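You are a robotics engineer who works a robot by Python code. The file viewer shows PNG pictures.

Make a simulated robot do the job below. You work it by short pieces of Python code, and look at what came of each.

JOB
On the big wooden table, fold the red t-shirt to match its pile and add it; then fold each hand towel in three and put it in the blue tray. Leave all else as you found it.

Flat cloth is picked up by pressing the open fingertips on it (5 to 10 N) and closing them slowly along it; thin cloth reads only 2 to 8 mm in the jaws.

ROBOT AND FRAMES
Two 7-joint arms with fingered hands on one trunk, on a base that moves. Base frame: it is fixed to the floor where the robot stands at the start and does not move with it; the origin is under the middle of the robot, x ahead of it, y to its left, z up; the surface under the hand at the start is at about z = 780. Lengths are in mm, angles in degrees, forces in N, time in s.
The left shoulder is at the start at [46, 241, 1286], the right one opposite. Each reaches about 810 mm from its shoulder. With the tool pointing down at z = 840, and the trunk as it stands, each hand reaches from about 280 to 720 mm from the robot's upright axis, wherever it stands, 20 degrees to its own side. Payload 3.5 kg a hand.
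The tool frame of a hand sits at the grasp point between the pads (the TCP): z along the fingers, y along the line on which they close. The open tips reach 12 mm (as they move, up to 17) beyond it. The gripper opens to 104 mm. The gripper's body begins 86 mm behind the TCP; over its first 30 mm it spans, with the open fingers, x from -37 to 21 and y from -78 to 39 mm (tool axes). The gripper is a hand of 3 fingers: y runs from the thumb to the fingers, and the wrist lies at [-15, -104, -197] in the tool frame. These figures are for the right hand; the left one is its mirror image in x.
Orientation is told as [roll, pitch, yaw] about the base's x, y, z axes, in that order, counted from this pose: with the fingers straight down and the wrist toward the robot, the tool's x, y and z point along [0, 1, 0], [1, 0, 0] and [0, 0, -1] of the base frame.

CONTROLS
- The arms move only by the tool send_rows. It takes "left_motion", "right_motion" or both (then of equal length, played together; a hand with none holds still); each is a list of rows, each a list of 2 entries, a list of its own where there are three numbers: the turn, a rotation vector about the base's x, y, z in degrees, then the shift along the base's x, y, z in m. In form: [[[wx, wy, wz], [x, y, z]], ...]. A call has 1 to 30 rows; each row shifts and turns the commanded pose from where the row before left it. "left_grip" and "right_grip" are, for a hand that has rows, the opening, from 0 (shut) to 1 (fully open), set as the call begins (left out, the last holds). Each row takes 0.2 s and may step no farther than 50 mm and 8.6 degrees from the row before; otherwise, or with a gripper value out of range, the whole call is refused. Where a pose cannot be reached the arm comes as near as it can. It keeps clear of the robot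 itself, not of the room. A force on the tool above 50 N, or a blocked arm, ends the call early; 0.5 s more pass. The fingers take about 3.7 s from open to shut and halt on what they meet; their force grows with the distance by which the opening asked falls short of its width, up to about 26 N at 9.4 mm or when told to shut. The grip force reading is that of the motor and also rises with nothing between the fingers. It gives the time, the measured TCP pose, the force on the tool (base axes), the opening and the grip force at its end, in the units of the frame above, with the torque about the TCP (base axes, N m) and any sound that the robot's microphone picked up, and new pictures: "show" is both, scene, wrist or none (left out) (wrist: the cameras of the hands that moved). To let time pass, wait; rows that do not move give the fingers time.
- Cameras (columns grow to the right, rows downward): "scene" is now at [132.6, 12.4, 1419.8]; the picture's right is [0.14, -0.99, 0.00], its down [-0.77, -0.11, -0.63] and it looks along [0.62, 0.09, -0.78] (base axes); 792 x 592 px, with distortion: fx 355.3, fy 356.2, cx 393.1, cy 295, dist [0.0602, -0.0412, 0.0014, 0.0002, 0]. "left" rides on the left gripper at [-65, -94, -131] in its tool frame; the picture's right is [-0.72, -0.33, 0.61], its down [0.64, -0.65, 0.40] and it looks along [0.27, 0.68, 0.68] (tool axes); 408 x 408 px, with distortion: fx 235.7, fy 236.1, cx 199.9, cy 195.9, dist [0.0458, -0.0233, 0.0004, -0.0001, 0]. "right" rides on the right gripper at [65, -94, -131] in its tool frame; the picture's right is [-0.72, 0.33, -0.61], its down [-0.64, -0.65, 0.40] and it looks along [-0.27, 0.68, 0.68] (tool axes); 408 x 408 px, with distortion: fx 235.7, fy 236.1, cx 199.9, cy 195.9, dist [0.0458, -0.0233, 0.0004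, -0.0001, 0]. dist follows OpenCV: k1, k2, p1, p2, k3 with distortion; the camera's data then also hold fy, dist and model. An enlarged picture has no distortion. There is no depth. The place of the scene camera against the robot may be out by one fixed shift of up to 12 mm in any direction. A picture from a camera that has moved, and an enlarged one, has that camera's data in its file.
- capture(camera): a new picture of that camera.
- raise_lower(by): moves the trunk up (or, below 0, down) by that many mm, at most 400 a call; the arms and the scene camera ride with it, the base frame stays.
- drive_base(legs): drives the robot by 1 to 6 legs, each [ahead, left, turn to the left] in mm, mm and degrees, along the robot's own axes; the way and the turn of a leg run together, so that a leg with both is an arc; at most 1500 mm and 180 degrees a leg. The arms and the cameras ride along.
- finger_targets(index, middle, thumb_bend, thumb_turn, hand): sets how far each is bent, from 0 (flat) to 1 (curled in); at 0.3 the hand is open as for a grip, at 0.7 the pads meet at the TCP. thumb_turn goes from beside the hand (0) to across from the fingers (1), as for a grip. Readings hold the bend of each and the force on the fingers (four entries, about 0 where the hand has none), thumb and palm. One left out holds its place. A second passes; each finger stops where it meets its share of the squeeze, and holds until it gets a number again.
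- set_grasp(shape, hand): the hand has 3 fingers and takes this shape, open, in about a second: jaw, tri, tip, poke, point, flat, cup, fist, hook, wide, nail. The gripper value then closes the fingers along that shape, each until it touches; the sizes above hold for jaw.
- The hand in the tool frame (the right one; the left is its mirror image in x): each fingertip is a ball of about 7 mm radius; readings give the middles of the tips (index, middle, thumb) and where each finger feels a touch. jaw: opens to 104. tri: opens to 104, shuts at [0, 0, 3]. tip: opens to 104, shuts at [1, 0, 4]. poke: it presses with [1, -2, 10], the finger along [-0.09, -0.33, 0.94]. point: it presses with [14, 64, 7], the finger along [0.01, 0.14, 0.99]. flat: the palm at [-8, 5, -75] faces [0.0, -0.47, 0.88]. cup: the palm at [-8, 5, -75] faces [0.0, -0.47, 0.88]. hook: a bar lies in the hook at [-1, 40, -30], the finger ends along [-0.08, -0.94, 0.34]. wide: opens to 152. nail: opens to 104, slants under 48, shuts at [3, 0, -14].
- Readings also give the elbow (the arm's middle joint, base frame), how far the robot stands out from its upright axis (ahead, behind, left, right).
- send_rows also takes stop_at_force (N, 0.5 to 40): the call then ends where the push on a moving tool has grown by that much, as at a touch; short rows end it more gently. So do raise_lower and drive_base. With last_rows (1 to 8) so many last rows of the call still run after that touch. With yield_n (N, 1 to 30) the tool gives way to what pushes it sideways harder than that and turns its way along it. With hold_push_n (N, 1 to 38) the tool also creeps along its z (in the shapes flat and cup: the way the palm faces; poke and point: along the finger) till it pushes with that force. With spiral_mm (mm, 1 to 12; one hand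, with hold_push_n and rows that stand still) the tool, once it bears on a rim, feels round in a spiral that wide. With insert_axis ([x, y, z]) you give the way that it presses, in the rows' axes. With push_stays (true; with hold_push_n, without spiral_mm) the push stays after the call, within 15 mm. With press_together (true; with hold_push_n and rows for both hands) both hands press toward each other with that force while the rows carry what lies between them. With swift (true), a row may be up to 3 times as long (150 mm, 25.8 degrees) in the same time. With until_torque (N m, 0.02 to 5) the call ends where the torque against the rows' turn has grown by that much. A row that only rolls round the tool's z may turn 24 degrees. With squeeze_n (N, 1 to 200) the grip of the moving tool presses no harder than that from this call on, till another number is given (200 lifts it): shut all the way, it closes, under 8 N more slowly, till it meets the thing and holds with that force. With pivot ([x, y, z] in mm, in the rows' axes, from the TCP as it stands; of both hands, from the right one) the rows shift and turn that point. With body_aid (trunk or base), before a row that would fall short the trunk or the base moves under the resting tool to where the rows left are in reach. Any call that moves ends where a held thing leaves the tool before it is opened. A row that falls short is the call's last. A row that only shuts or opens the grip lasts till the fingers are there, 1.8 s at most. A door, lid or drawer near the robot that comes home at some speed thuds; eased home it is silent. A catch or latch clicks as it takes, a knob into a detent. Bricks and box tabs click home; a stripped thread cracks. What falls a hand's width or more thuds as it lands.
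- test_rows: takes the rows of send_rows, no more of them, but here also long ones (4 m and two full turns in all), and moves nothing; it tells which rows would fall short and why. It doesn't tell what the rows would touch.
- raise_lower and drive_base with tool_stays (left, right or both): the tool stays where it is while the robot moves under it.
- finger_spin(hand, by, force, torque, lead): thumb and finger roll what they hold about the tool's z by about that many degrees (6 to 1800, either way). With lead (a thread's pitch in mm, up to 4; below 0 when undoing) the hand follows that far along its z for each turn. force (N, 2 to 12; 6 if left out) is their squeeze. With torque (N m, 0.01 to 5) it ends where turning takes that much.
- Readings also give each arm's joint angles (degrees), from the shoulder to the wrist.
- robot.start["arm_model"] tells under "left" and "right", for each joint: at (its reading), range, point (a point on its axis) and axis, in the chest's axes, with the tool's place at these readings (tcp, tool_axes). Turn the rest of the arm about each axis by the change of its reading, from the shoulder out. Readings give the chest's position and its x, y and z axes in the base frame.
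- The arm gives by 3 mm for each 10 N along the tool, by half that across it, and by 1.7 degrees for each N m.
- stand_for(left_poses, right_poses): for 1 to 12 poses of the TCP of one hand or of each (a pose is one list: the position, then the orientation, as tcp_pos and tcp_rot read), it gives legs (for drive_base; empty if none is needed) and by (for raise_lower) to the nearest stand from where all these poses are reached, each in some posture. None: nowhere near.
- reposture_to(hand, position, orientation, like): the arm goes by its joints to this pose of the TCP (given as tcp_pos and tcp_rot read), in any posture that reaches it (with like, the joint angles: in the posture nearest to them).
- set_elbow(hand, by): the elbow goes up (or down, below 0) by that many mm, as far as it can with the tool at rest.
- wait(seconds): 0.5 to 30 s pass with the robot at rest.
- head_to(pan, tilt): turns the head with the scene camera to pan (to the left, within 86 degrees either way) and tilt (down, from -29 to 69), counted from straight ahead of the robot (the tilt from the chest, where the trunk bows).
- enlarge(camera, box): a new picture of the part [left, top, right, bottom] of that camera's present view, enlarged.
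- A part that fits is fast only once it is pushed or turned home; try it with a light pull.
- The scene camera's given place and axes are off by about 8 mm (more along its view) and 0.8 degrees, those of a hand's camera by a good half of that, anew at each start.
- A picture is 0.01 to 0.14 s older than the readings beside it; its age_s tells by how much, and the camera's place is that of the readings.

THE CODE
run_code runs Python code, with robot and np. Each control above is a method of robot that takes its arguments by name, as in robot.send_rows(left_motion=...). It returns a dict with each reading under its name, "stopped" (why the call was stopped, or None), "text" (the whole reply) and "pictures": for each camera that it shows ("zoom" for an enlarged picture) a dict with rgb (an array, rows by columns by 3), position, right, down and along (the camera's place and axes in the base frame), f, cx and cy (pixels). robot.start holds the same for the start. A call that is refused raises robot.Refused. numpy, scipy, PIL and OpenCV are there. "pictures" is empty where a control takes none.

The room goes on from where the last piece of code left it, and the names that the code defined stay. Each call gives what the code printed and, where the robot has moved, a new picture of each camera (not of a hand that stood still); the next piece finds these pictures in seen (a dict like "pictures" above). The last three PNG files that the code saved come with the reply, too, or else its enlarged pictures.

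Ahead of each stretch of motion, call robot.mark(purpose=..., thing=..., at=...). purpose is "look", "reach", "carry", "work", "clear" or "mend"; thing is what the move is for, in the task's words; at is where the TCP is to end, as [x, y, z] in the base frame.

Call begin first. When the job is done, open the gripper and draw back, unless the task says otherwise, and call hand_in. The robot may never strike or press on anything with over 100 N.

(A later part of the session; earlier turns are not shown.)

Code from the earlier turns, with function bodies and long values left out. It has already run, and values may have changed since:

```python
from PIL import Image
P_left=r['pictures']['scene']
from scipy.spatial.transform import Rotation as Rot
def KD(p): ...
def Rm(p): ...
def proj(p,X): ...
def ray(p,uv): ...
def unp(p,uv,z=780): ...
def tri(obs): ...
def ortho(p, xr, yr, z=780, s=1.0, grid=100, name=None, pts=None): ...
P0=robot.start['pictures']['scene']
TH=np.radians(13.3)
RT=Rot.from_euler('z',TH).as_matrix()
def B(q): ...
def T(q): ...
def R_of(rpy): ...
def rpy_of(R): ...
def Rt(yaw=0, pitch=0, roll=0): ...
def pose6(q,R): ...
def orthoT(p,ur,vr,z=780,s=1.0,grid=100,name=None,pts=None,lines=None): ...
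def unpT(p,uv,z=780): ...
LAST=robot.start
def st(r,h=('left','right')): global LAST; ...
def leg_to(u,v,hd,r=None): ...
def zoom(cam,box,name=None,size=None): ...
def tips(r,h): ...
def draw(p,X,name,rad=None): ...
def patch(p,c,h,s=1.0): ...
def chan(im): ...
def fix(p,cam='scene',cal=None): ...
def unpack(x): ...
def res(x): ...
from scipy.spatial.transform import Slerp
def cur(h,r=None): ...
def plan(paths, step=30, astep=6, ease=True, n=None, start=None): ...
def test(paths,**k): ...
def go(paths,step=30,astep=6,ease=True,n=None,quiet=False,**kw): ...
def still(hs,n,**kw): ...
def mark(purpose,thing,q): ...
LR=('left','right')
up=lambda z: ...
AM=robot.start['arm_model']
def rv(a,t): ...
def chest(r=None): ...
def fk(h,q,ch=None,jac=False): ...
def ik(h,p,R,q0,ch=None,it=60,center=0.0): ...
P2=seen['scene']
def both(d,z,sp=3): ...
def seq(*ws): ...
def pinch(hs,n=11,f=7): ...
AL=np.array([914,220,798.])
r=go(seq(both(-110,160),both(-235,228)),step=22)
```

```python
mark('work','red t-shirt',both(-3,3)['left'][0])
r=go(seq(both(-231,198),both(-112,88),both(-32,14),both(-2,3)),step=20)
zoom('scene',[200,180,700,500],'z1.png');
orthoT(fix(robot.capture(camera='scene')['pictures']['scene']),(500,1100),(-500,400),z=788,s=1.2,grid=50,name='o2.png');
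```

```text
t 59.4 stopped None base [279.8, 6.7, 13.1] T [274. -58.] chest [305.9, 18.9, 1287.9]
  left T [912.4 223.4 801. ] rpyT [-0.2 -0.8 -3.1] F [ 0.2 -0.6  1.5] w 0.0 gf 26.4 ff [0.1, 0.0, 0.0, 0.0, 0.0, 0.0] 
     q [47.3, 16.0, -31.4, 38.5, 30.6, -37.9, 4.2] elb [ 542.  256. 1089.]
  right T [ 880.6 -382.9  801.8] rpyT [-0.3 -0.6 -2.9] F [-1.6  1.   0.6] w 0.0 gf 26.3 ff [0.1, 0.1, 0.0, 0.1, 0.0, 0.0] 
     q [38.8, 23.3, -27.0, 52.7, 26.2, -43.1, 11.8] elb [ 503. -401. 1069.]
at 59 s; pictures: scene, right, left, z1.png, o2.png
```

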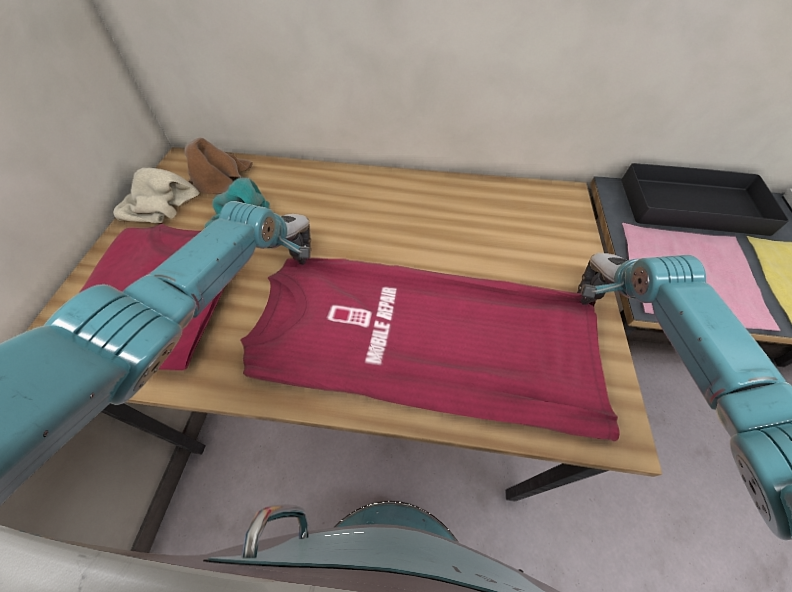

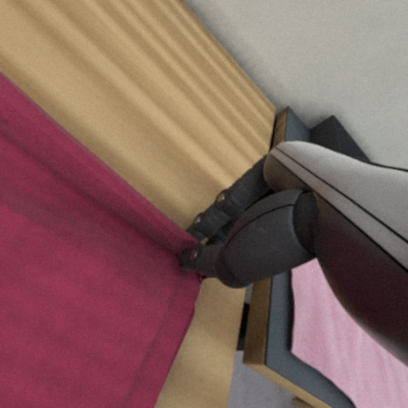

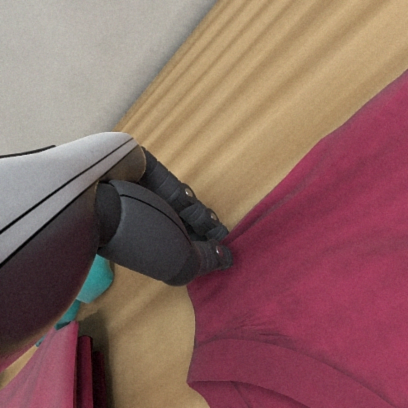

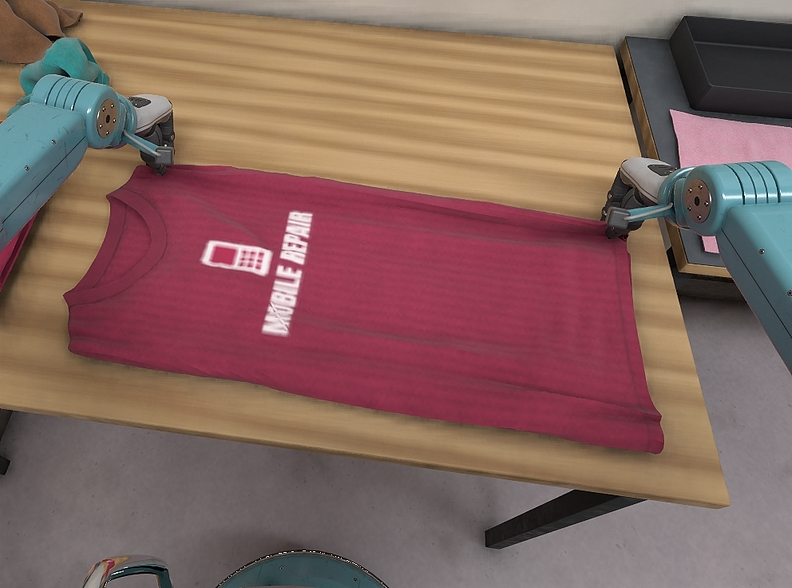

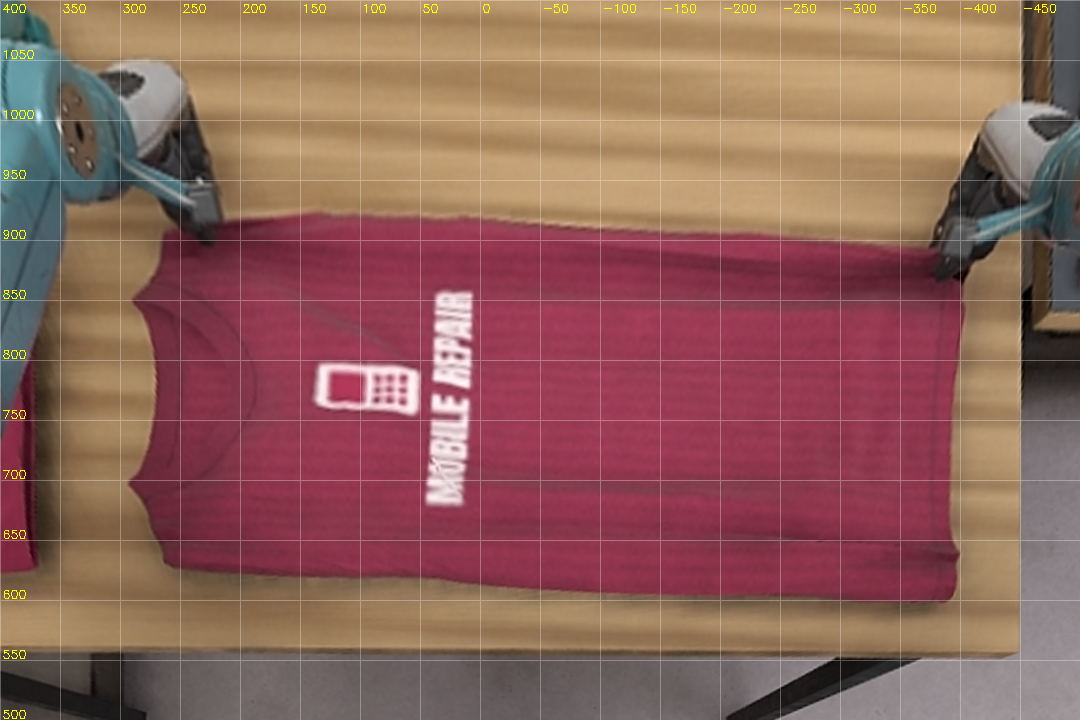

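```python
Pn=fix(P2)
print('baseboard',unpT(Pn,[[204,418],[146,551]],0).tolist(),unpT(Pn,[[191,413],[133,549]],70).tolist())
print('corner',T(tri([(fix(P0),(60,75)),(Pn,(133,83))])[0]))
for z in (900,1100): print(unpT(Pn,[[133,83],[160,133]],z).tolist(), unpT(fix(P_left),[[470,100],[461,165]],z).tolist())
def ch_at(u,v,hd,dz=0):
    Rz=Rot.from_euler('z',hd,degrees=True).as_matrix()
    return np.array([u,v,0])+Rz@np.array([24,0,1287+dz]),Rz@Rot.from_euler('y',4.1,degrees=True).as_matrix()
def trace(h,ws,ch,q0=None,n=6,pr=True):
    q=np.array(q0 if q0 is not None else LAST[h+'_joint angles'],float); out=[]
    p0,R0_=fk(h,q,ch)[:2]
    for p,R in ws:
        sl=Slerp([0,1],Rot.from_matrix([R0_,R]))
        for s in np.linspace(0,1,n+1)[1:]:
            q,e=ik(h,p0+(np.array(p)-p0)*s,sl(s).as_matrix(),q,ch,it=25,center=3)
        p0,R0_=np.array(p,float),R
        if pr: print('   ',h,np.round(p),'err',round(e),'q',np.round(q),'elb',np.round(fk(h,q,ch)[2][3]))
        out.append(e)
    return q,out
for b in [(290,-230,30,-100),(300,-230,30,0),(300,-200,35,-60)]:
    print(b); ch=ch_at(*b)
    trace('left',[((635,-50,795),Rt(87)),((650,200,1150),Rt(70,-20))],ch); trace('right',[((880,-62,795),Rt(87)),((880,120,1150),Rt(70,-20))],ch)
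for b in [(310,200,15,0),(290,230,22,0),(300,250,25,-60)]:
    print(b); ch=ch_at(*b)
    trace('left',[((975,638,1140),Rt(8,-35)),((628,628,840),Rt(5,-10))],ch); trace('right',[((982,393,1140),Rt(12,-35)),((635,383,840),Rt(12,-10))],ch)
```

```text
baseboard [[711.7, 724.0, 0.0], [294.4, 733.3, 0.0]] [[708.7, 740.5, 70.0], [299.7, 737.1, 70.0]]
corner [1036.58616114  545.46357397 1109.        ]
[[1386.4, 822.2, 900.0], [1164.6, 628.3, 900.0]] [[1716.0, 969.8, 900.0], [1141.0, 639.8, 900.0]]
[[1009.4, 487.0, 1100.0], [873.8, 368.6, 1100.0]] [[1122.0, 630.2, 1100.0], [762.1, 423.6, 1100.0]]
(290, -230, 30, -100)
    left [635 -50 795] err 0 q [  20.  -22.  -45.   82.  -43. -114.   90.] elb [356. -67. 930.]
    left [ 650  200 1150] err 0 q [  58.  -19.  -12.  107.  -56. -113.   16.] elb [ 473.   31. 1041.]
    right [880 -62 795] err 0 q [ 54.  18. -40.  54.  65. -62. -45.] elb [ 691. -363. 1012.]
    right [ 880  120 1150] err 0 q [ 88.   1. -39.  48.  54. -64.  -7.] elb [ 703. -253. 1176.]
(300, -230, 30, 0)
    left [635 -50 795] err 0 q [ 16. -22. -42.  66. -44. -97. 100.] elb [ 348.  -75. 1022.]
    left [ 650  200 1150] err 0 q [  43.   -6.  -23.  114.  -44. -114.   32.] elb [ 420.   66. 1070.]
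    right [880 -62 795] err 0 q [ 54.   8. -38.  26.  71. -50. -67.] elb [ 681. -314. 1108.]
    right [ 880  120 1150] err 0 q [ 74.   4. -41.  59.  49. -58.  -5.] elb [ 711. -271. 1203.]
(300, -200, 35, -60)
    left [635 -50 795] err 0 q [  25.  -22.  -59.   70.  -29. -112.  105.] elb [365. -26. 978.]
    left [ 650  200 1150] err 0 q [  50.  -22.  -22.  108.  -54. -113.   23.] elb [ 446.   48. 1053.]
    right [880 -62 795] err 0 q [ 42.  29. -38.  66.  67. -58. -43.] elb [ 702. -372. 1026.]
    right [ 880  120 1150] err 0 q [ 75.  15. -38.  74.  50. -69.   2.] elb [ 745. -259. 1151.]
(310, 200, 15, 0)
    left [ 975  638 1140] err 0 q [ 62.  22. -28.  65.  27. -41.  11.] elb [ 511.  606. 1156.]
    left [628 628 840] err 0 q [ -7.  51. -17. 109.  23. -35.  27.] elb [ 221.  661. 1086.]
    right [ 982  393 1140] err 0 q [ 62. -10. -40.  65. -21. -63.  49.] elb [ 648.  116. 1148.]
    right [635 383 840] err 0 q [ 15.  -8. -65.  87. -38. -82.  69.] elb [460.  64. 998.]
(290, 230, 22, 0)
    left [ 975  638 1140] err 0 q [ 72.   6. -33.  44.  26. -33.   8.] elb [ 502.  592. 1194.]
    left [628 628 840] err 0 q [ 10.  42. -31. 104.  22. -42.  23.] elb [ 215.  664. 1055.]
    right [ 982  393 1140] err 0 q [ 57.   2. -34.  78. -18. -68.  45.] elb [ 656.  123. 1122.]
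    right [635 383 840] err 0 q [ 10.  -0. -57.  98. -38. -83.  67.] elb [455.  66. 987.]
(300, 250, 25, -60)
    left [ 975  638 1140] err 0 q [ 77.   2. -34.  46.  25. -40.  11.] elb [ 509.  606. 1161.]
    left [628 628 840] err 0 q [ 15.  43. -33. 116.  23. -54.  27.] elb [ 217.  692. 1004.]
    right [ 982  393 1140] err 0 q [ 60.   9. -32.  90. -12. -79.  41.] elb [ 692.  133. 1077.]
    right [635 383 840] err 0 q [ 11.   4. -59. 114. -36. -97.  63.] elb [488.  75. 927.]
at 59 s; pictures: none, as the robot has not moved
```

```python
import itertools
RG=np.array(AM['left']['range'])
def margin(q): return float(np.min(np.minimum(q-RG[:,0],RG[:,1]-q)))
def solve(h,p,R,ch,q0=None):
    q=np.array(q0 if q0 is not None else [30,30,-30,80,20,-55,20.])
    p0,Ra=fk(h,q,ch)[:2]; sl=Slerp([0,1],Rot.from_matrix([Ra,R]))
    for s in (0.33,0.66,1): q,e=ik(h,p0+(np.array(p)-p0)*s,sl(s).as_matrix(),q,ch,it=14,center=6)
    return q,e
out=[]
for b in itertools.product((300,),(-400,-330,-260),(35,45,55),(0,-80)):
    ch=ch_at(*b)
    ql,el=solve('left',(637,-50,795),Rt(80),ch); qr,er=solve('right',(878,-62,795),Rt(87),ch)
    eb=ch[1].T@(fk('left',ql,ch)[2][3]-ch[0])
    print(b,round(el),round(er),round(margin(ql)),round(margin(qr)),np.round(ql),np.round(qr),np.round(eb))
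```

```text
(300, -400, 35, 0) 0 62 16 22 [ 23.  -7. -34.  73. -31. -85.  81.] [ 56.  -1. -50.  25.  66. -36. -47.] [ 157.  188. -265.]
(300, -400, 35, -80) 0 36 15 16 [  25.   -5.  -36.   87.  -29. -100.   74.] [ 66.  -4. -44.  18.  64. -47. -49.] [ 169.  196. -260.]
(300, -400, 45, 0) 0 35 8 16 [ 29. -15. -40.  59. -31. -80.  81.] [ 57.   5. -42.  18.  70. -40. -55.] [ 178.  145. -240.]
(300, -400, 45, -80) 0 0 10 25 [ 30. -13. -42.  75. -28. -95.  74.] [ 62.  10. -40.  27.  64. -50. -45.] [ 185.  154. -239.]
(300, -400, 55, 0) 0 0 1 27 [ 40. -22. -57.  41. -18. -74.  88.] [ 51.  19. -37.  29.  71. -42. -50.] [ 205.  105. -198.]
(300, -400, 55, -80) 0 0 1 52 [ 35. -22. -47.  62. -27. -88.  74.] [ 49.  29. -37.  56.  62. -53. -29.] [ 192.  110. -212.]
(300, -330, 35, 0) 0 29 10 19 [ 19. -13. -39.  72. -37. -89.  85.] [ 57.   2. -44.  21.  71. -42. -59.] [ 136.  156. -267.]
(300, -330, 35, -80) 0 0 11 30 [  22.  -12.  -41.   87.  -35. -103.   78.] [ 61.   7. -44.  32.  66. -53. -48.] [ 147.  160. -263.]
(300, -330, 45, 0) 0 0 3 32 [ 24. -20. -44.  60. -37. -84.  86.] [ 51.  17. -41.  34.  71. -44. -52.] [ 150.  118. -244.]
(300, -330, 45, -80) 0 0 4 49 [ 25. -19. -47.  76. -34. -98.  78.] [ 50.  26. -41.  58.  63. -55. -33.] [ 157.  124. -244.]
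(300, -330, 55, 0) 1 0 1 54 [ 46. -22. -87.  45.   5. -82. 105.] [ 38.  34. -38.  56.  70. -43. -38.] [ 214.  101. -186.]
(300, -330, 55, -80) 0 0 1 62 [ 35. -22. -62.  64. -19. -96.  85.] [ 38.  42. -35.  74.  65. -53. -24.] [ 188.  104. -212.]
(300, -260, 35, 0) 0 0 3 32 [ 16. -20. -44.  68. -42. -91.  91.] [ 52.  13. -43.  34.  73. -47. -59.] [ 118.  121. -260.]
(300, -260, 35, -80) 0 0 4 45 [  18.  -19.  -46.   83.  -41. -105.   83.] [ 51.  22. -44.  58.  66. -57. -39.] [ 125.  122. -258.]
(300, -260, 45, 0) 0 0 1 54 [ 26. -22. -61.  56. -27. -91.  98.] [ 40.  31. -41.  57.  72. -46. -44.] [ 153.  104. -236.]
(300, -260, 45, -80) 0 0 1 60 [  25.  -22.  -57.   73.  -31. -104.   87.] [ 40.  38. -38.  74.  67. -55. -30.] [ 150.  105. -238.]
(300, -260, 55, 0) 26 0 1 68 [ 38. -22. -85.  53.  -3. -90. 107.] [ 27.  46. -36.  70.  74. -40. -36.] [ 187.  101. -211.]
(300, -260, 55, -80) 6 0 1 59 [  50.  -22.  -90.   66.   12. -102.  110.] [ 26.  53. -31.  85.  70. -49. -24.] [ 226.  101. -172.]
at 59 s; pictures: none, as the robot has not moved
```

```python
def Rw(yaw,tilt=0,az=0):
    # hand turned by yaw, then tilted so the fingers lean toward table direction az
    ax=np.array([-np.sin(np.radians(az)),np.cos(np.radians(az)),0])
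    return RT@Rot.from_rotvec(-np.radians(tilt)*ax).as_matrix()@R_of([0,0,yaw])
for b in [(320,-55,10,-100),(300,-40,15,-90),(320,-30,15,-60)]:
    print(b); ch=ch_at(*b)
    ql,_=trace('left',[((637,-50,795),Rt(-93)),((645,130,1000),Rt(-93)),((680,200,1160),Rw(-138,35,45)),((800,170,1160),Rw(-168,70,15))],ch)
    qr,_=trace('right',[((878,-62,795),Rt(87)),((885,118,1000),Rt(87)),((850,30,1160),Rw(42,20,45)),((862,-63,1160),Rw(12,30,15))],ch)
for b in [(310,190,15,-90),(300,200,18,-60)]:
    print(b); ch=ch_at(*b)
    trace('left',[((970,638,1140),Rw(-178,85,2)),((628,628,840),Rw(-178,55,2))],ch,ql); trace('right',[((978,397,1140),Rw(2,35,2)),((635,387,840),Rw(2,15,2))],ch,qr)
```

```text
(320, -55, 10, -100)
    left [637 -50 795] err 0 q [ 39.  15. -63. 102.  61. -73. -37.] elb [492. 275. 950.]
    left [ 645  130 1000] err 0 q [ 59.  42. -43. 118.  99. -90. -35.] elb [ 492.  409. 1066.]
    left [ 680  200 1160] err 0 q [ 110.   35.  -72.  104.  113. -114.  -72.] elb [ 541.  382. 1265.]
    left [ 800  170 1160] err 0 q [113.  31. -84. 111.  77. -97. -99.] elb [ 552.  365. 1275.]
    right [878 -62 795] err 0 q [ 53.  17. -45.  59.  72. -69. -57.] elb [ 649. -312. 1007.]
    right [ 885  118 1000] err 0 q [ 84. -10. -48.  33.  73. -76. -44.] elb [ 681. -162. 1154.]
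    right [ 850   30 1160] err 0 q [ 81.  19. -49. 104.  48. -83.  35.] elb [ 703. -313. 1138.]
    right [ 862  -63 1160] err 0 q [ 81.  30. -56. 122.  27. -98.  63.] elb [ 694. -364. 1140.]
(300, -40, 15, -90)
    left [637 -50 795] err 0 q [ 43.   6. -66.  89.  63. -72. -43.] elb [471. 261. 967.]
    left [ 645  130 1000] err 0 q [ 63.  31. -49. 108.  95. -91. -39.] elb [ 477.  397. 1071.]
    left [ 680  200 1160] err 0 q [ 107.   24.  -72.   94.  107. -113.  -77.] elb [ 521.  371. 1269.]
    left [ 800  170 1160] err 0 q [ 111.   21.  -86.  101.   75.  -93. -103.] elb [ 528.  354. 1283.]
    right [878 -62 795] err 0 q [ 50.  24. -41.  59.  74. -69. -60.] elb [ 644. -304. 1015.]
    right [ 885  118 1000] err 0 q [ 80.   1. -47.  43.  72. -77. -41.] elb [ 688. -167. 1141.]
    right [ 850   30 1160] err 0 q [ 77.  27. -44. 107.  49. -83.  33.] elb [ 698. -308. 1133.]
    right [ 862  -63 1160] err 0 q [ 75.  38. -50. 125.  26. -97.  61.] elb [ 684. -360. 1133.]
(320, -30, 15, -60)
    left [637 -50 795] err 0 q [ 39.   6. -68.  89.  59. -69. -44.] elb [475. 266. 984.]
    left [ 645  130 1000] err 0 q [ 58.  32. -50. 113.  91. -88. -38.] elb [ 481.  410. 1083.]
    left [ 680  200 1160] err 0 q [ 101.   25.  -69.  103.  105. -113.  -70.] elb [ 544.  387. 1270.]
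    left [ 800  170 1160] err 0 q [107.  21. -86. 108.  71. -94. -97.] elb [ 552.  368. 1295.]
    right [878 -62 795] err 0 q [ 46.  26. -42.  63.  75. -66. -60.] elb [ 649. -308. 1030.]
    right [ 885  118 1000] err 0 q [ 73.   6. -48.  56.  70. -77. -36.] elb [ 706. -184. 1135.]
    right [ 850   30 1160] err 0 q [ 71.  30. -43. 115.  46. -84.  36.] elb [ 708. -312. 1136.]
    right [ 862  -63 1160] err 0 q [ 68.  40. -48. 131.  22. -99.  62.] elb [ 692. -362. 1135.]
(310, 190, 15, -90)
    left [ 970  638 1140] err 0 q [  97.   34.  -82.   61.   75.  -53. -163.] elb [ 509.  643. 1214.]
    left [628 628 840] err 0 q [  70.   76.  -97.  122.   55.  -54. -137.] elb [ 303.  733. 1152.]
    right [ 978  397 1140] err 0 q [ 88. -11. -65.  51.   1. -77.  68.] elb [ 674.  125. 1175.]
    right [635 387 840] err 0 q [  42.  -12.  -87.   91.  -15. -112.   92.] elb [566. 101. 968.]
(300, 200, 18, -60)
    left [ 970  638 1140] err 0 q [  95.   26.  -82.   53.   75.  -49. -166.] elb [ 505.  630. 1232.]
    left [628 628 840] err 0 q [  69.   67.  -98.  115.   52.  -53. -135.] elb [ 308.  735. 1160.]
    right [ 978  397 1140] err 0 q [ 83.  -4. -64.  59.  -2. -79.  69.] elb [ 683.  120. 1178.]
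    right [635 387 840] err 0 q [  38.   -7.  -85.   91.  -20. -108.   92.] elb [554.  97. 980.]
at 59 s; pictures: none, as the robot has not moved
```

```python
def base_now():
    x,y,h=LAST['robot x, y, heading']; q=T([x,y,0]); return q[0],q[1],h-np.degrees(TH)
def emu(b,p,R):
    u,v,h=base_now(); Rz=Rot.from_euler('z',h-b[2],degrees=True).as_matrix()
    return Rz@(np.array(p,float)-np.array([b[0],b[1],b[3]]))+np.array([u,v,0]), Rz@R
def test_long(paths):
    rows={}
    for h,w in paths.items():
        p,R=cur(h); rr=[]
        for q,Rq in w:
            Rq=R if Rq is None else Rq
            rr.append([[float(x) for x in np.degrees(Rot.from_matrix(Rq@R.T).as_rotvec())],[float(x)/1000 for x in B(np.array(q)-p)]]); p,R=np.array(q,float),Rq
        rows[h+'_motion']=rr
    t=robot.test_rows(**rows)['text']; print('\n'.join(l for l in t.split('\n') if 'fingertips' not in l))
for bA,yl in [((315,-380,40,-70),87),((315,-380,40,-70),72),((320,-330,38,-30),75),((320,-400,45,-60),80)]:
    bB=(310,190,15,0)
    L=[emu(bA,(637,-50,900),Rt(yl)),emu(bA,(637,-50,793),Rt(yl)),emu(bA,(650,-50,1160),Rw(yl,10,87)),emu(bB,(800,520,1160),Rw(yl-77,25,10)),emu(bB,(970,638,1140),Rw(yl-85,35,2)),emu(bB,(628,628,840),Rw(yl-85,15,2))]
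    Rr=[emu(bA,(878,-62,900),Rt(87)),emu(bA,(878,-62,793),Rt(87)),emu(bA,(891,-62,1160),Rw(87,10,87)),emu(bB,(842,283,1160),Rw(10,25,10)),emu(bB,(978,397,1140),Rw(2,35,2)),emu(bB,(635,387,840),Rw(2,15,2))]
    print(bA,yl); test_long({'left':L,'right':Rr})
```

```text
(315, -380, 40, -70) 87
every row is in reach
(315, -380, 40, -70) 72
every row is in reach
(320, -330, 38, -30) 75
every row is in reach
(320, -400, 45, -60) 80
every row is in reach
at 59 s; pictures: scene
```

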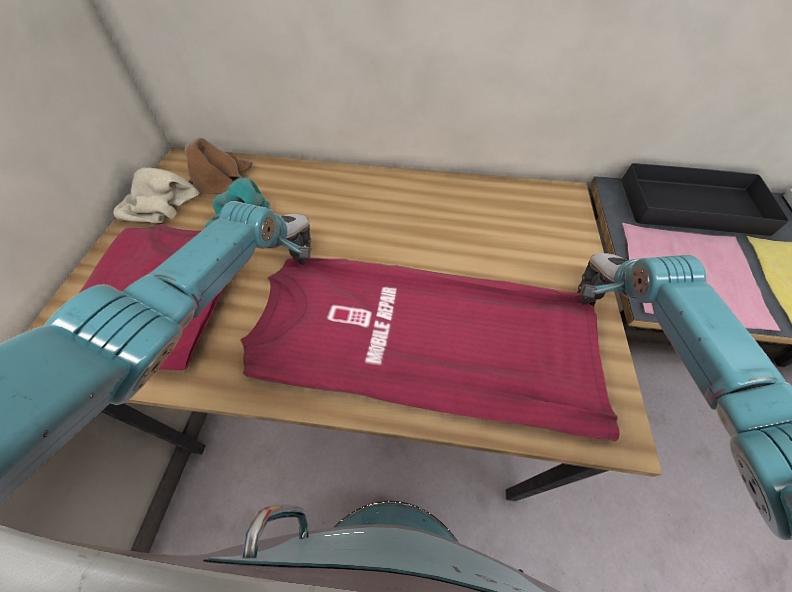

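```python
print('leg foot',unpT(fix(P2),[[507,490],[509,500]],0).tolist())
bA=(300,-335,40,-60)
test_long({'left':[emu(bA,(637,-50,900),Rt(85)),emu(bA,(637,-50,793),Rt(85)),emu(bA,(650,-50,1160),Rw(85,10,87))],
           'right':[emu(bA,(880,-62,900),Rt(85)),emu(bA,(880,-62,793),Rt(85)),emu(bA,(893,-62,1160),Rw(85,10,87))]})
mark('clear','red t-shirt',cur('left')[0]+up(60))
r=still(LR,4,left_grip=0.3,right_grip=0.3)
pl,pr=cur('left')[0],cur('right')[0]
mark('reach','red t-shirt',[637,-50,850])
eL=emu(bA,(637,-50,850),Rt(85));eR=emu(bA,(880,-62,850),Rt(85))
r=go({'left':[(pl+up(55)+[-10,5,0],None),eL],'right':[(pr+up(55)+[-10,-5,0],None),eR]},step=35,left_grip=0.55,right_grip=0.55)
P5=fix(robot.capture(camera='scene')['pictures']['scene'])
orthoT(P5,(500,1100),(-500,400),z=790,s=1.2,grid=50,name='o1.png');
```

```text
leg foot [[610.7, -417.6, 0.0], [581.6, -422.5, 0.0]]
every row is in reach
t 61.2 stopped None base [279.8, 6.7, 13.1] T [274. -58.] chest [306.1, 19.0, 1287.9]
  left T [912.4 223.7 800.7] rpyT [-0.2 -0.8 -3.2] F [0.3 0.3 0. ] w 31.9 gf 0.1 ff [0.0, 0.1, 0.1, 0.1, 0.0, 0.0] 
     q [47.3, 16.0, -31.4, 38.5, 30.6, -37.8, 4.1] elb [ 542.  256. 1089.]
  right T [ 880.8 -383.   801.7] rpyT [-0.3 -0.6 -2.9] F [-0.9  0.2  0.4] w 31.9 gf 0.0 ff [0.1, 0.1, 0.0, 0.0, 0.0, 0.0] 
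     q [38.8, 23.3, -27.0, 52.7, 26.2, -43.0, 11.8] elb [ 503. -401. 1069.]
t 64.7 stopped None base [279.8, 6.7, 13.1] T [274. -58.] chest [306.1, 18.9, 1287.4]
  left T [714.  -58.1 910.3] rpyT [ 0.2 -0.1 44.9] F [-0.2  0.7 -0.1] w 55.5 gf 0.2 ff [0.1, 0.1, 0.0, 0.0, 0.0, 0.1] 
     q [37.9, -8.5, -58.9, 83.4, -13.4, -115.3, 94.3] elb [ 499.  119. 1049.]
  right T [ 892.9 -224.4  910.3] rpyT [ 0.1 -0.1 45.2] F [-0.3  0.1  0.4] w 55.8 gf 0.2 ff [0.1, 0.1, 0.0, 0.1, 0.1, 0.0] 
     q [53.1, 18.2, -35.4, 56.0, 56.7, -61.6, -33.3] elb [ 558. -371. 1112.]
at 65 s; pictures: scene, right, left, o1.png
```

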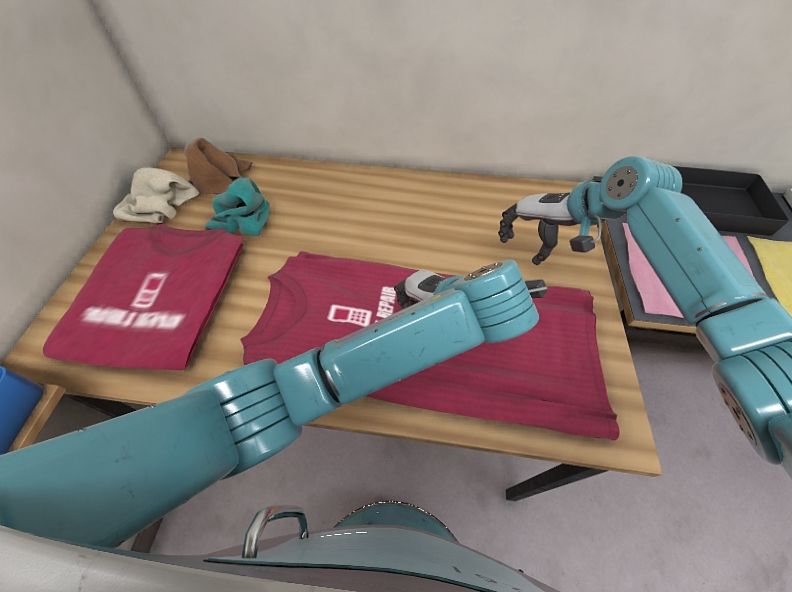

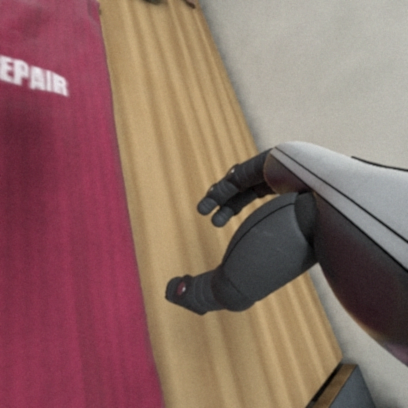

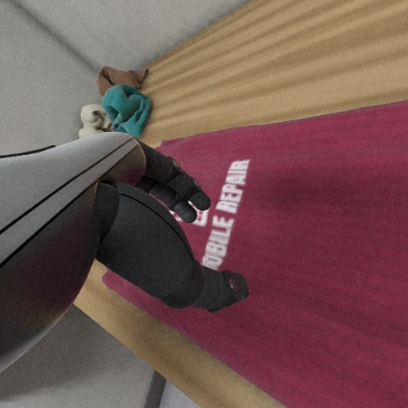

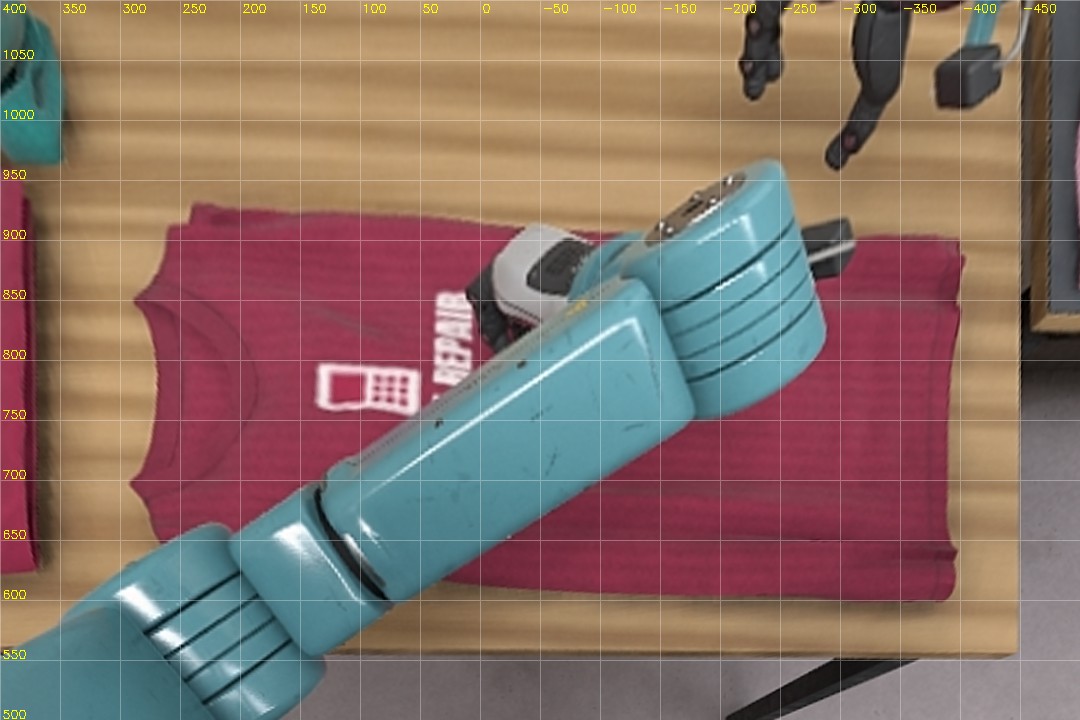

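```python
r=st(robot.drive_base(legs=[leg_to(*bA[:3])]))
if not r['stopped']:
    r=st(robot.raise_lower(by=-60)); print(r['chest axes'],r['stands out'])
c=robot.capture(camera='scene')['pictures']['scene']
orthoT(fix(c),(500,1100),(-500,400),z=790,s=1.2,grid=50,name='o1.png');
a=orthoT(fix(robot.capture(camera='left')['pictures']['left'],'left'),(550,1000),(-250,350),z=792,s=1.2,grid=50)
b=orthoT(fix(robot.capture(camera='right')['pictures']['right'],'right'),(550,1000),(-250,350),z=792,s=1.2,grid=50)
Image.fromarray(np.hstack([a,b])).save('o2.png')
```

```text
t 67.3 stopped None base [364.6, -250.5, 52.0] T [ 297. -328.] chest [382.4, -230.6, 1287.4]
  left T [643.1 -57.6 910. ] rpyT [ 0.2  0.  83.8] F [-0.1 -0.1  0.1] w 55.5 gf 0.2 ff [0.1, 0.0, 0.0, 0.1, 0.1, 0.1] 
     q [37.9, -8.5, -58.7, 83.5, -13.3, -115.1, 94.1] elb [ 364.  -55. 1049.]
  right T [886.8 -74.5 910.1] rpyT [ 0.1 -0.2 84.2] F [-0.8  0.2  0. ] w 55.8 gf 0.0 ff [0.1, 0.0, 0.0, 0.0, 0.0, 0.1] 
     q [53.1, 18.1, -35.4, 55.9, 56.7, -61.5, -33.3] elb [ 718. -400. 1112.]
t 68.7 stopped None base [364.7, -250.7, 52.0] T [ 297. -328.] chest [390.9, -220.1, 1227.6]
  left T [642.9 -57.9 851. ] rpyT [ 0.1  0.1 83.8] F [0.3 0.3 0.5] w 55.5 gf 0.1 ff [0.0, 0.0, 0.0, 0.1, 0.1, 0.1] 
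     q [33.9, -10.9, -54.1, 86.7, -22.9, -115.2, 88.1] elb [362. -72. 974.]
  right T [887.  -74.7 851.1] rpyT [-0.  -0.3 84.2] F [-0.8  0.4  0.3] w 55.8 gf 0.0 ff [0.0, 0.1, 0.1, 0.1, 0.0, 0.0] 
     q [50.4, 17.0, -27.9, 62.5, 50.4, -65.9, -32.8] elb [ 717. -399. 1033.]
[[0.6099, 0.7848, -0.1101], [-0.7896, 0.6137, -0.0001], [0.0675, 0.087, 0.9939]] [680.0, 240.0, 300.0, 390.0]
at 69 s; pictures: scene, right, left, o1.png, o2.png
```

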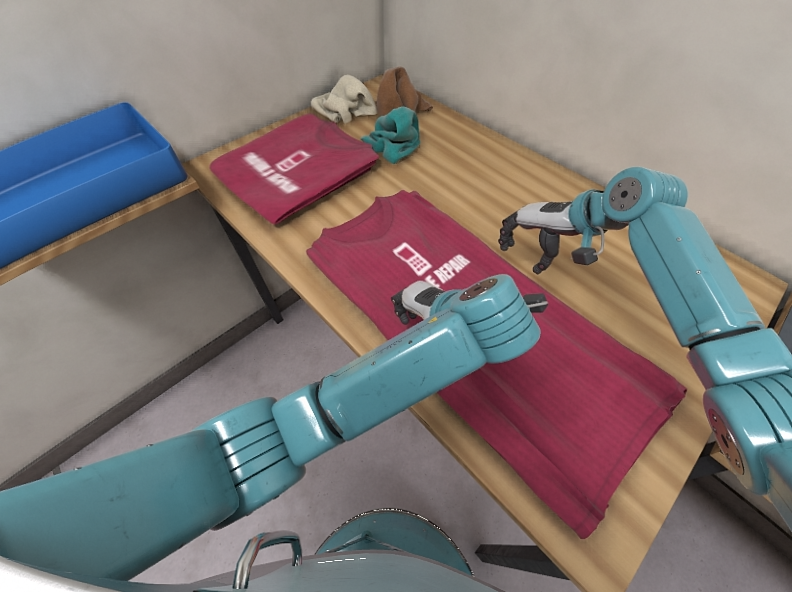

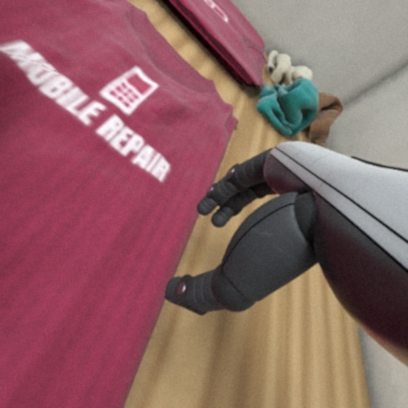

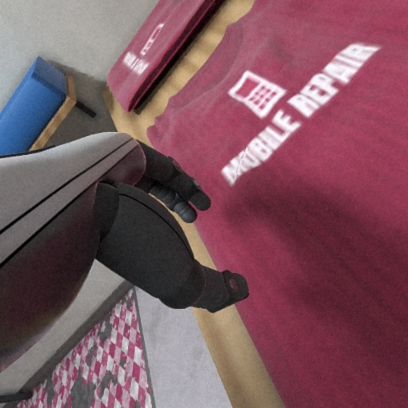

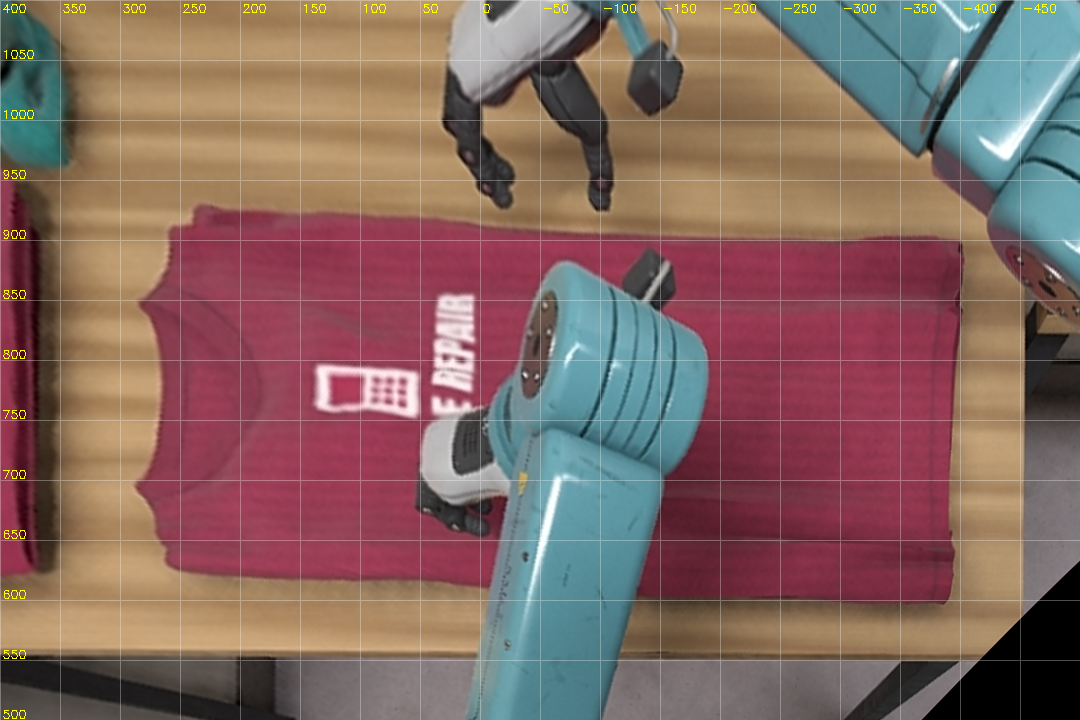

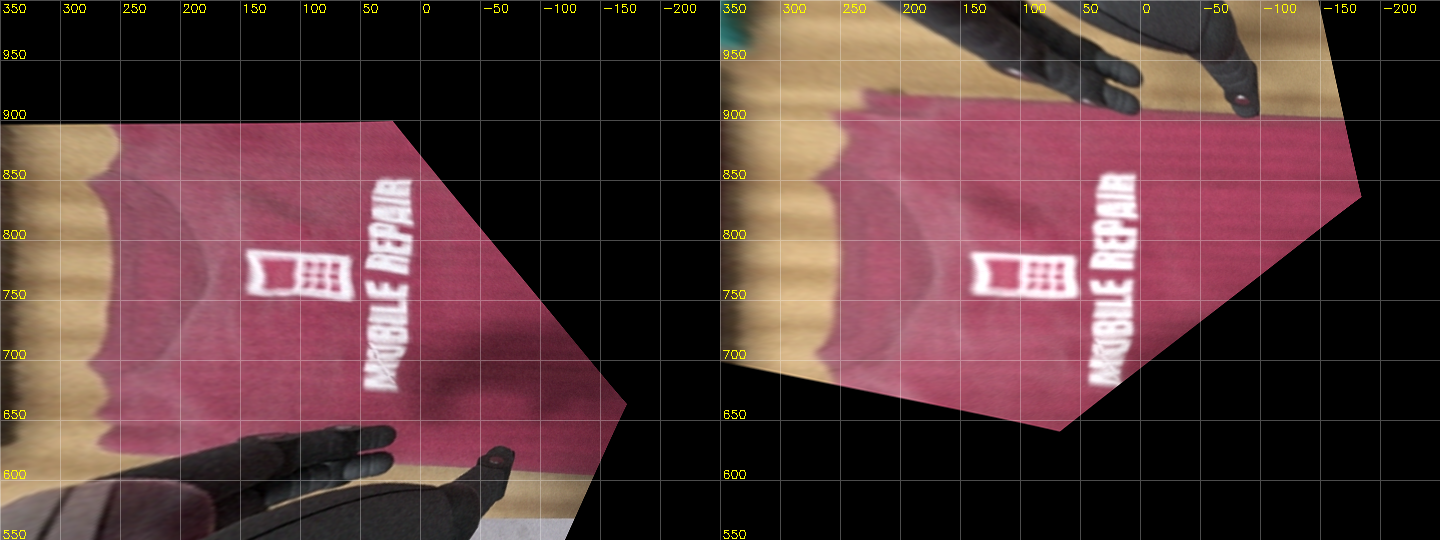

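```python
HL=np.array([634,-57,803.]);HR=np.array([880,-67,803.]); Rh=Rt(87,-0.7)
mark('reach','red t-shirt',HL)
r=go({'left':[(HL+up(18),Rh),(HL,None)],'right':[(HR+up(18),Rh),(HR,None)]},step=20,left_grip=0.62,right_grip=0.62)
mark('work','red t-shirt',HL+up(60))
r=pinch(LR,n=12,f=8)
print(r['left_fingertips'],r['right_fingertips'])
r=go({'left':[(HL+up(55),None)],'right':[(HR+up(55),None)]},step=14)
print(r['left_fingertips'],r['right_fingertips'])
zoom('scene',[340,180,600,400],'z1.png');
```

```text
t 70.7 stopped None base [364.7, -250.7, 52.0] T [ 297. -328.] chest [391.4, -219.6, 1227.5]
  left T [635.5 -56.8 802.5] rpyT [ 0.2 -0.7 87.1] F [-0.2  0.4  0.4] w 64.2 gf 0.0 ff [0.0, 0.0, 0.1, 0.0, 0.0, 0.0] 
     q [36.4, -7.2, -62.4, 80.0, -13.8, -111.8, 101.9] elb [359. -53. 976.]
  right T [879.9 -67.4 801.9] rpyT [-0.1 -0.5 87. ] F [-0.3 -0.   0.8] w 63.5 gf 0.1 ff [0.0, 0.0, 0.0, 0.1, 0.0, 0.0] 
     q [49.9, 13.6, -28.6, 52.3, 52.7, -59.2, -42.1] elb [ 707. -384. 1028.]
t 71.8 stopped None base [364.7, -250.7, 52.0] T [ 297. -328.] chest [390.7, -220.1, 1227.8]
  left T [635.4 -57.3 795.6] rpyT [ 0.  -0.7 87.1] F [-0.7  1.2  7.4] w 64.2 gf 0.2 ff [0.0, 0.0, 0.0, 0.0, 0.0, 0.0] 
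     q [35.9, -7.4, -62.5, 78.8, -14.1, -110.5, 102.4] elb [358. -55. 975.]
  right T [879.8 -66.8 795.1] rpyT [-0.2 -0.6 87. ] F [-1.6 -0.7  5.5] w 63.5 gf 0.0 ff [0.1, 0.1, 0.0, 0.1, 0.1, 0.1] 
     q [50.1, 13.0, -28.5, 50.2, 53.0, -58.0, -43.6] elb [ 705. -381. 1028.]
t 77.7 stopped None base [364.7, -250.7, 52.0] T [ 297. -328.] chest [390.6, -220.5, 1227.6]
  left T [635.4 -57.4 796.8] rpyT [-0.1 -0.7 87. ] F [0.9 0.1 7.9] w 0.0 gf 26.5 ff [0.1, 0.0, 0.0, 0.0, 0.0, 0.1] 
     q [35.9, -7.3, -62.4, 79.1, -14.2, -110.6, 102.2] elb [358. -55. 975.]
  right T [880.4 -66.4 795.1] rpyT [-0.3 -0.6 86.9] F [-0.5 -0.4  8.3] w 0.0 gf 25.7 ff [0.0, 0.1, 0.0, 0.0, 0.0, 0.0] 
     q [50.2, 12.9, -28.5, 49.9, 53.0, -57.8, -43.7] elb [ 705. -380. 1029.]
[[-5.9, 0.8, 4.2], [12.1, 0.9, 5.0], [0.7, -17.1, 4.0]] [[5.6, 0.5, 2.6], [-11.5, 1.7, 4.0], [-2.6, -16.4, 3.3]]
t 80.4 stopped None base [364.7, -250.7, 52.0] T [ 297. -328.] chest [391.4, -219.7, 1227.7]
  left T [633.8 -56.5 853.7] rpyT [ 0.1 -0.9 87. ] F [ 0.1  0.4 -0.4] w 0.0 gf 26.0 ff [0.0, 0.0, 0.0, 0.0, 0.0, 0.0] 
     q [73.4, -1.2, -99.4, 87.8, 42.8, -110.4, 138.3] elb [ 431.   42. 1104.]
  right T [879.7 -67.8 853.7] rpyT [-0.1 -0.5 86.9] F [-0.3  0.4  0.7] w 0.0 gf 25.9 ff [0.0, 0.0, 0.1, 0.0, 0.1, 0.0] 
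     q [50.9, 16.3, -28.3, 62.3, 51.5, -66.7, -35.0] elb [ 716. -394. 1034.]
  !! left off by 4.3 []
  !! right off by 4.4 []
[[-5.9, 0.8, 4.2], [12.1, 0.9, 5.0], [0.7, -17.1, 4.0]] [[5.6, 0.5, 2.6], [-11.9, 1.2, 4.1], [-2.6, -16.4, 3.3]]
at 81 s; pictures: scene, right, left, z1.png
```

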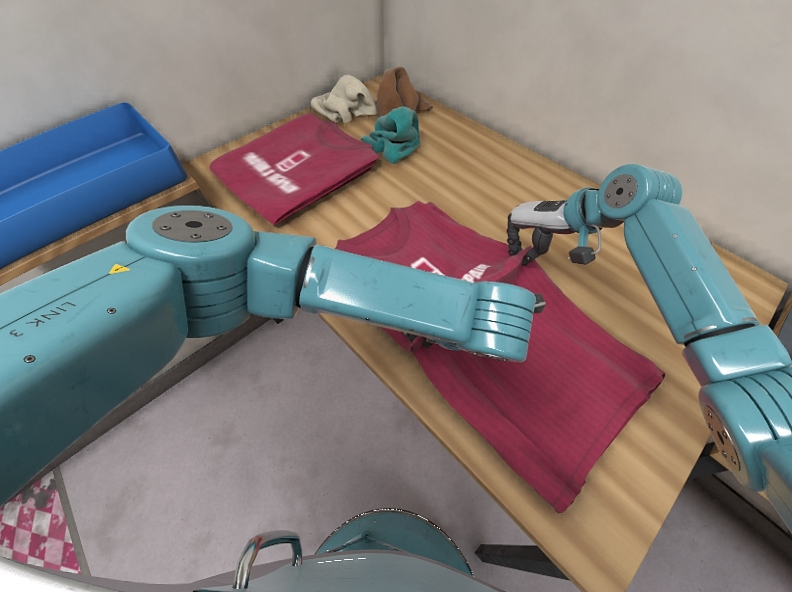

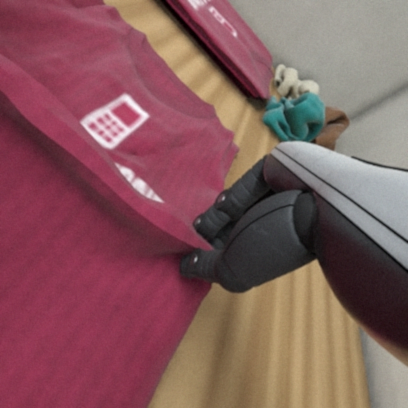

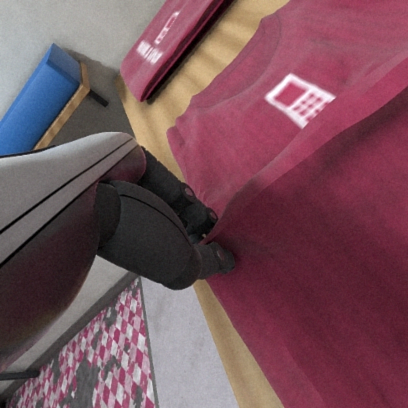

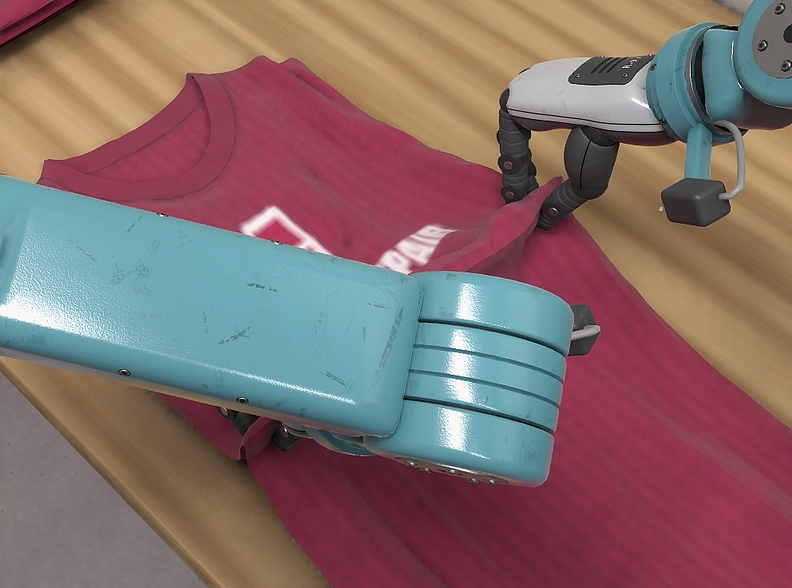

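```python
def pair(c,ang,tilt=0,half=123,dyl=0,dyr=0,tl=None):
    # fold line centred at c; ang = table direction that the chest side faces
    a=np.radians(ang); x=np.array([-np.sin(a),np.cos(a),0]); c=np.array(c,float)
    return {'left':(c+x*half,Rw(ang+dyl,tilt if tl is None else tl,ang)),'right':(c-x*half,Rw(ang+dyr,tilt,ang))}
print(pair((757,-62,900),87.6))
for tl in (0,-15,-25):
    w=seq(pair((775,-62,1000),87.6,0,tl=tl),pair((790,-62,1150),87.6,10,tl=tl),pair((760,-40,1165),45,20,tl=10))
    test_long(w)
    trace('left',w['left'],chest())
trace('right',w['right'],chest());
```

```text
{'left': (array([634.1078919 , -56.84929459, 900.        ]), array([[-0.98195871, -0.18909544,  0.        ],
       [-0.18909544,  0.98195871,  0.        ],
       [ 0.        ,  0.        , -1.        ]])), 'right': (array([879.8921081 , -67.15070541, 900.        ]), array([[-0.98195871, -0.18909544,  0.        ],
       [-0.18909544,  0.98195871,  0.        ],
       [ 0.        ,  0.        , -1.        ]]))}
every row is in reach
    left [ 652.  -57. 1000.] err 0 q [  97.   -2.  -96.   93.   67. -114.  140.] elb [ 454.   53. 1225.]
    left [ 667.  -57. 1150.] err 0 q [ 120.   -4.  -93.   83.   86. -114.  130.] elb [ 441.   28. 1344.]
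    left [ 673.   47. 1165.] err 0 q [121.  23. -96. 107.  66. -87.  91.] elb [ 344.  132. 1343.]
every row is in reach
    left [ 652.  -57. 1000.] err 0 q [  87.    5.  -81.   93.   65. -114.  131.] elb [ 430.   81. 1181.]
    left [ 667.  -57. 1150.] err 0 q [ 112.    2.  -83.   82.   87. -114.  126.] elb [ 433.   62. 1313.]
    left [ 673.   47. 1165.] err 0 q [117.  23. -92. 107.  63. -90.  89.] elb [ 348.  137. 1327.]
every row is in reach
    left [ 652.  -57. 1000.] err 0 q [  85.    9.  -77.   92.   69. -109.  127.] elb [ 416.   96. 1172.]
    left [ 667.  -57. 1150.] err 0 q [ 107.    5.  -76.   80.   88. -114.  123.] elb [ 428.   79. 1289.]
    left [ 673.   47. 1165.] err 0 q [115.  23. -89. 107.  62. -92.  88.] elb [ 351.  139. 1317.]
    right [ 898.  -67. 1000.] err 0 q [ 66.  20. -31.  68.  58. -82. -26.] elb [ 757. -386. 1100.]
    right [ 913.  -67. 1150.] err 0 q [ 80.  24. -29.  67.  67. -86. -23.] elb [ 781. -389. 1170.]
    right [ 847. -127. 1165.] err 0 q [ 69.  37. -36. 119.  37. -95.  43.] elb [ 784. -462. 1131.]
at 81 s; pictures: scene
```

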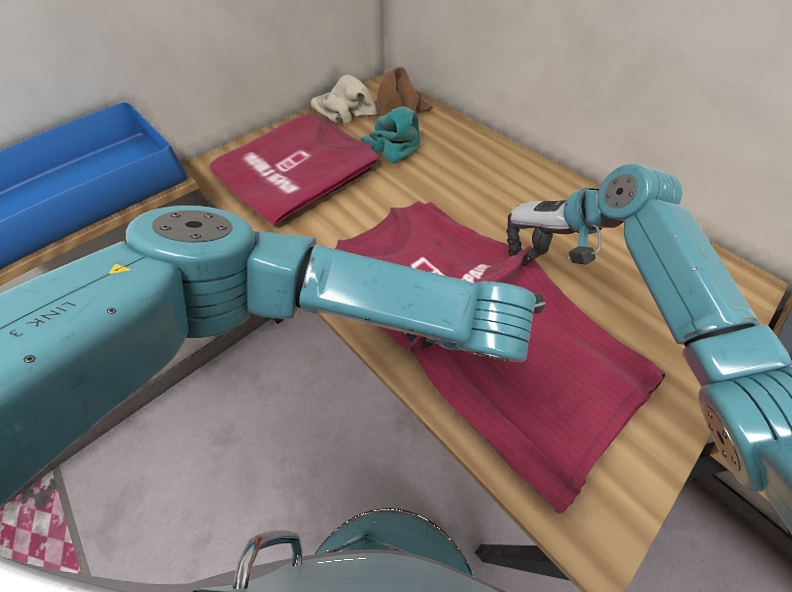

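```python
mark('work','red t-shirt',pair((750,-20,1165),45)['left'][0])
r=st(robot.raise_lower(by=120))
w=seq(pair((762,-35,1100),86,5,tl=-5),pair((760,-20,1150),72,12,tl=5),pair((740,0,1165),35,22))
test_long(w)
r=go(w,step=22,astep=5)
print(r['left_fingertips'],r['right_fingertips'],r['chest axes'])
```

```text
t 82.9 stopped None base [364.7, -250.7, 52.0] T [ 297. -328.] chest [376.7, -238.7, 1347.7]
  left T [634.  -56.2 972.1] rpyT [ 0.  -1.1 87. ] F [ 0.3  0.3 -0.2] w 0.0 gf 25.9 ff [0.0, 0.1, 0.1, 0.0, 0.0, 0.0] 
     q [56.0, -1.6, -82.1, 82.5, 20.6, -115.0, 120.7] elb [ 389.    5. 1171.]
  right T [879.8 -67.5 972.3] rpyT [ 0.  -0.5 87. ] F [-0.7 -0.5  0.1] w 0.0 gf 26.2 ff [0.0, 0.0, 0.1, 0.0, 0.0, 0.0] 
     q [51.7, 11.1, -23.8, 49.9, 49.2, -65.4, -42.2] elb [ 697. -378. 1173.]
every row is in reach
t 87.9 stopped None base [364.7, -250.7, 52.0] T [ 297. -328.] chest [376.4, -238.9, 1347.6]
  left T [ 669.8  100.  1165.6] rpyT [ -0.1 -21.6  35. ] F [-0.7 -0.3 -0.7] w 0.0 gf 26.3 ff [0.1, 0.0, 0.1, 0.2, 0.1, 0.0] 
     q [101.8, 33.5, -108.2, 111.9, 30.8, -67.8, 94.5] elb [ 291.  158. 1381.]
  right T [ 810.  -100.6 1166.5] rpyT [  0.  -22.1  35.1] F [ 0.4 -0.1 -1.2] w 0.0 gf 26.0 ff [0.1, 0.0, 0.1, 0.0, 0.0, 0.1] 
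     q [37.9, 13.1, -29.6, 118.0, -3.6, -92.9, 33.9] elb [ 662. -415. 1119.]
[[-6.5, 1.8, 4.1], [12.4, 0.3, 4.8], [-1.8, -16.0, 4.1]] [[5.6, 0.5, 2.6], [-11.6, 2.2, 5.3], [-3.6, -15.7, 3.5]] [[0.6131, 0.7889, -0.0425], [-0.7896, 0.6137, 0.0], [0.026, 0.0335, 0.9991]]
at 88 s; pictures: scene, right, left
```

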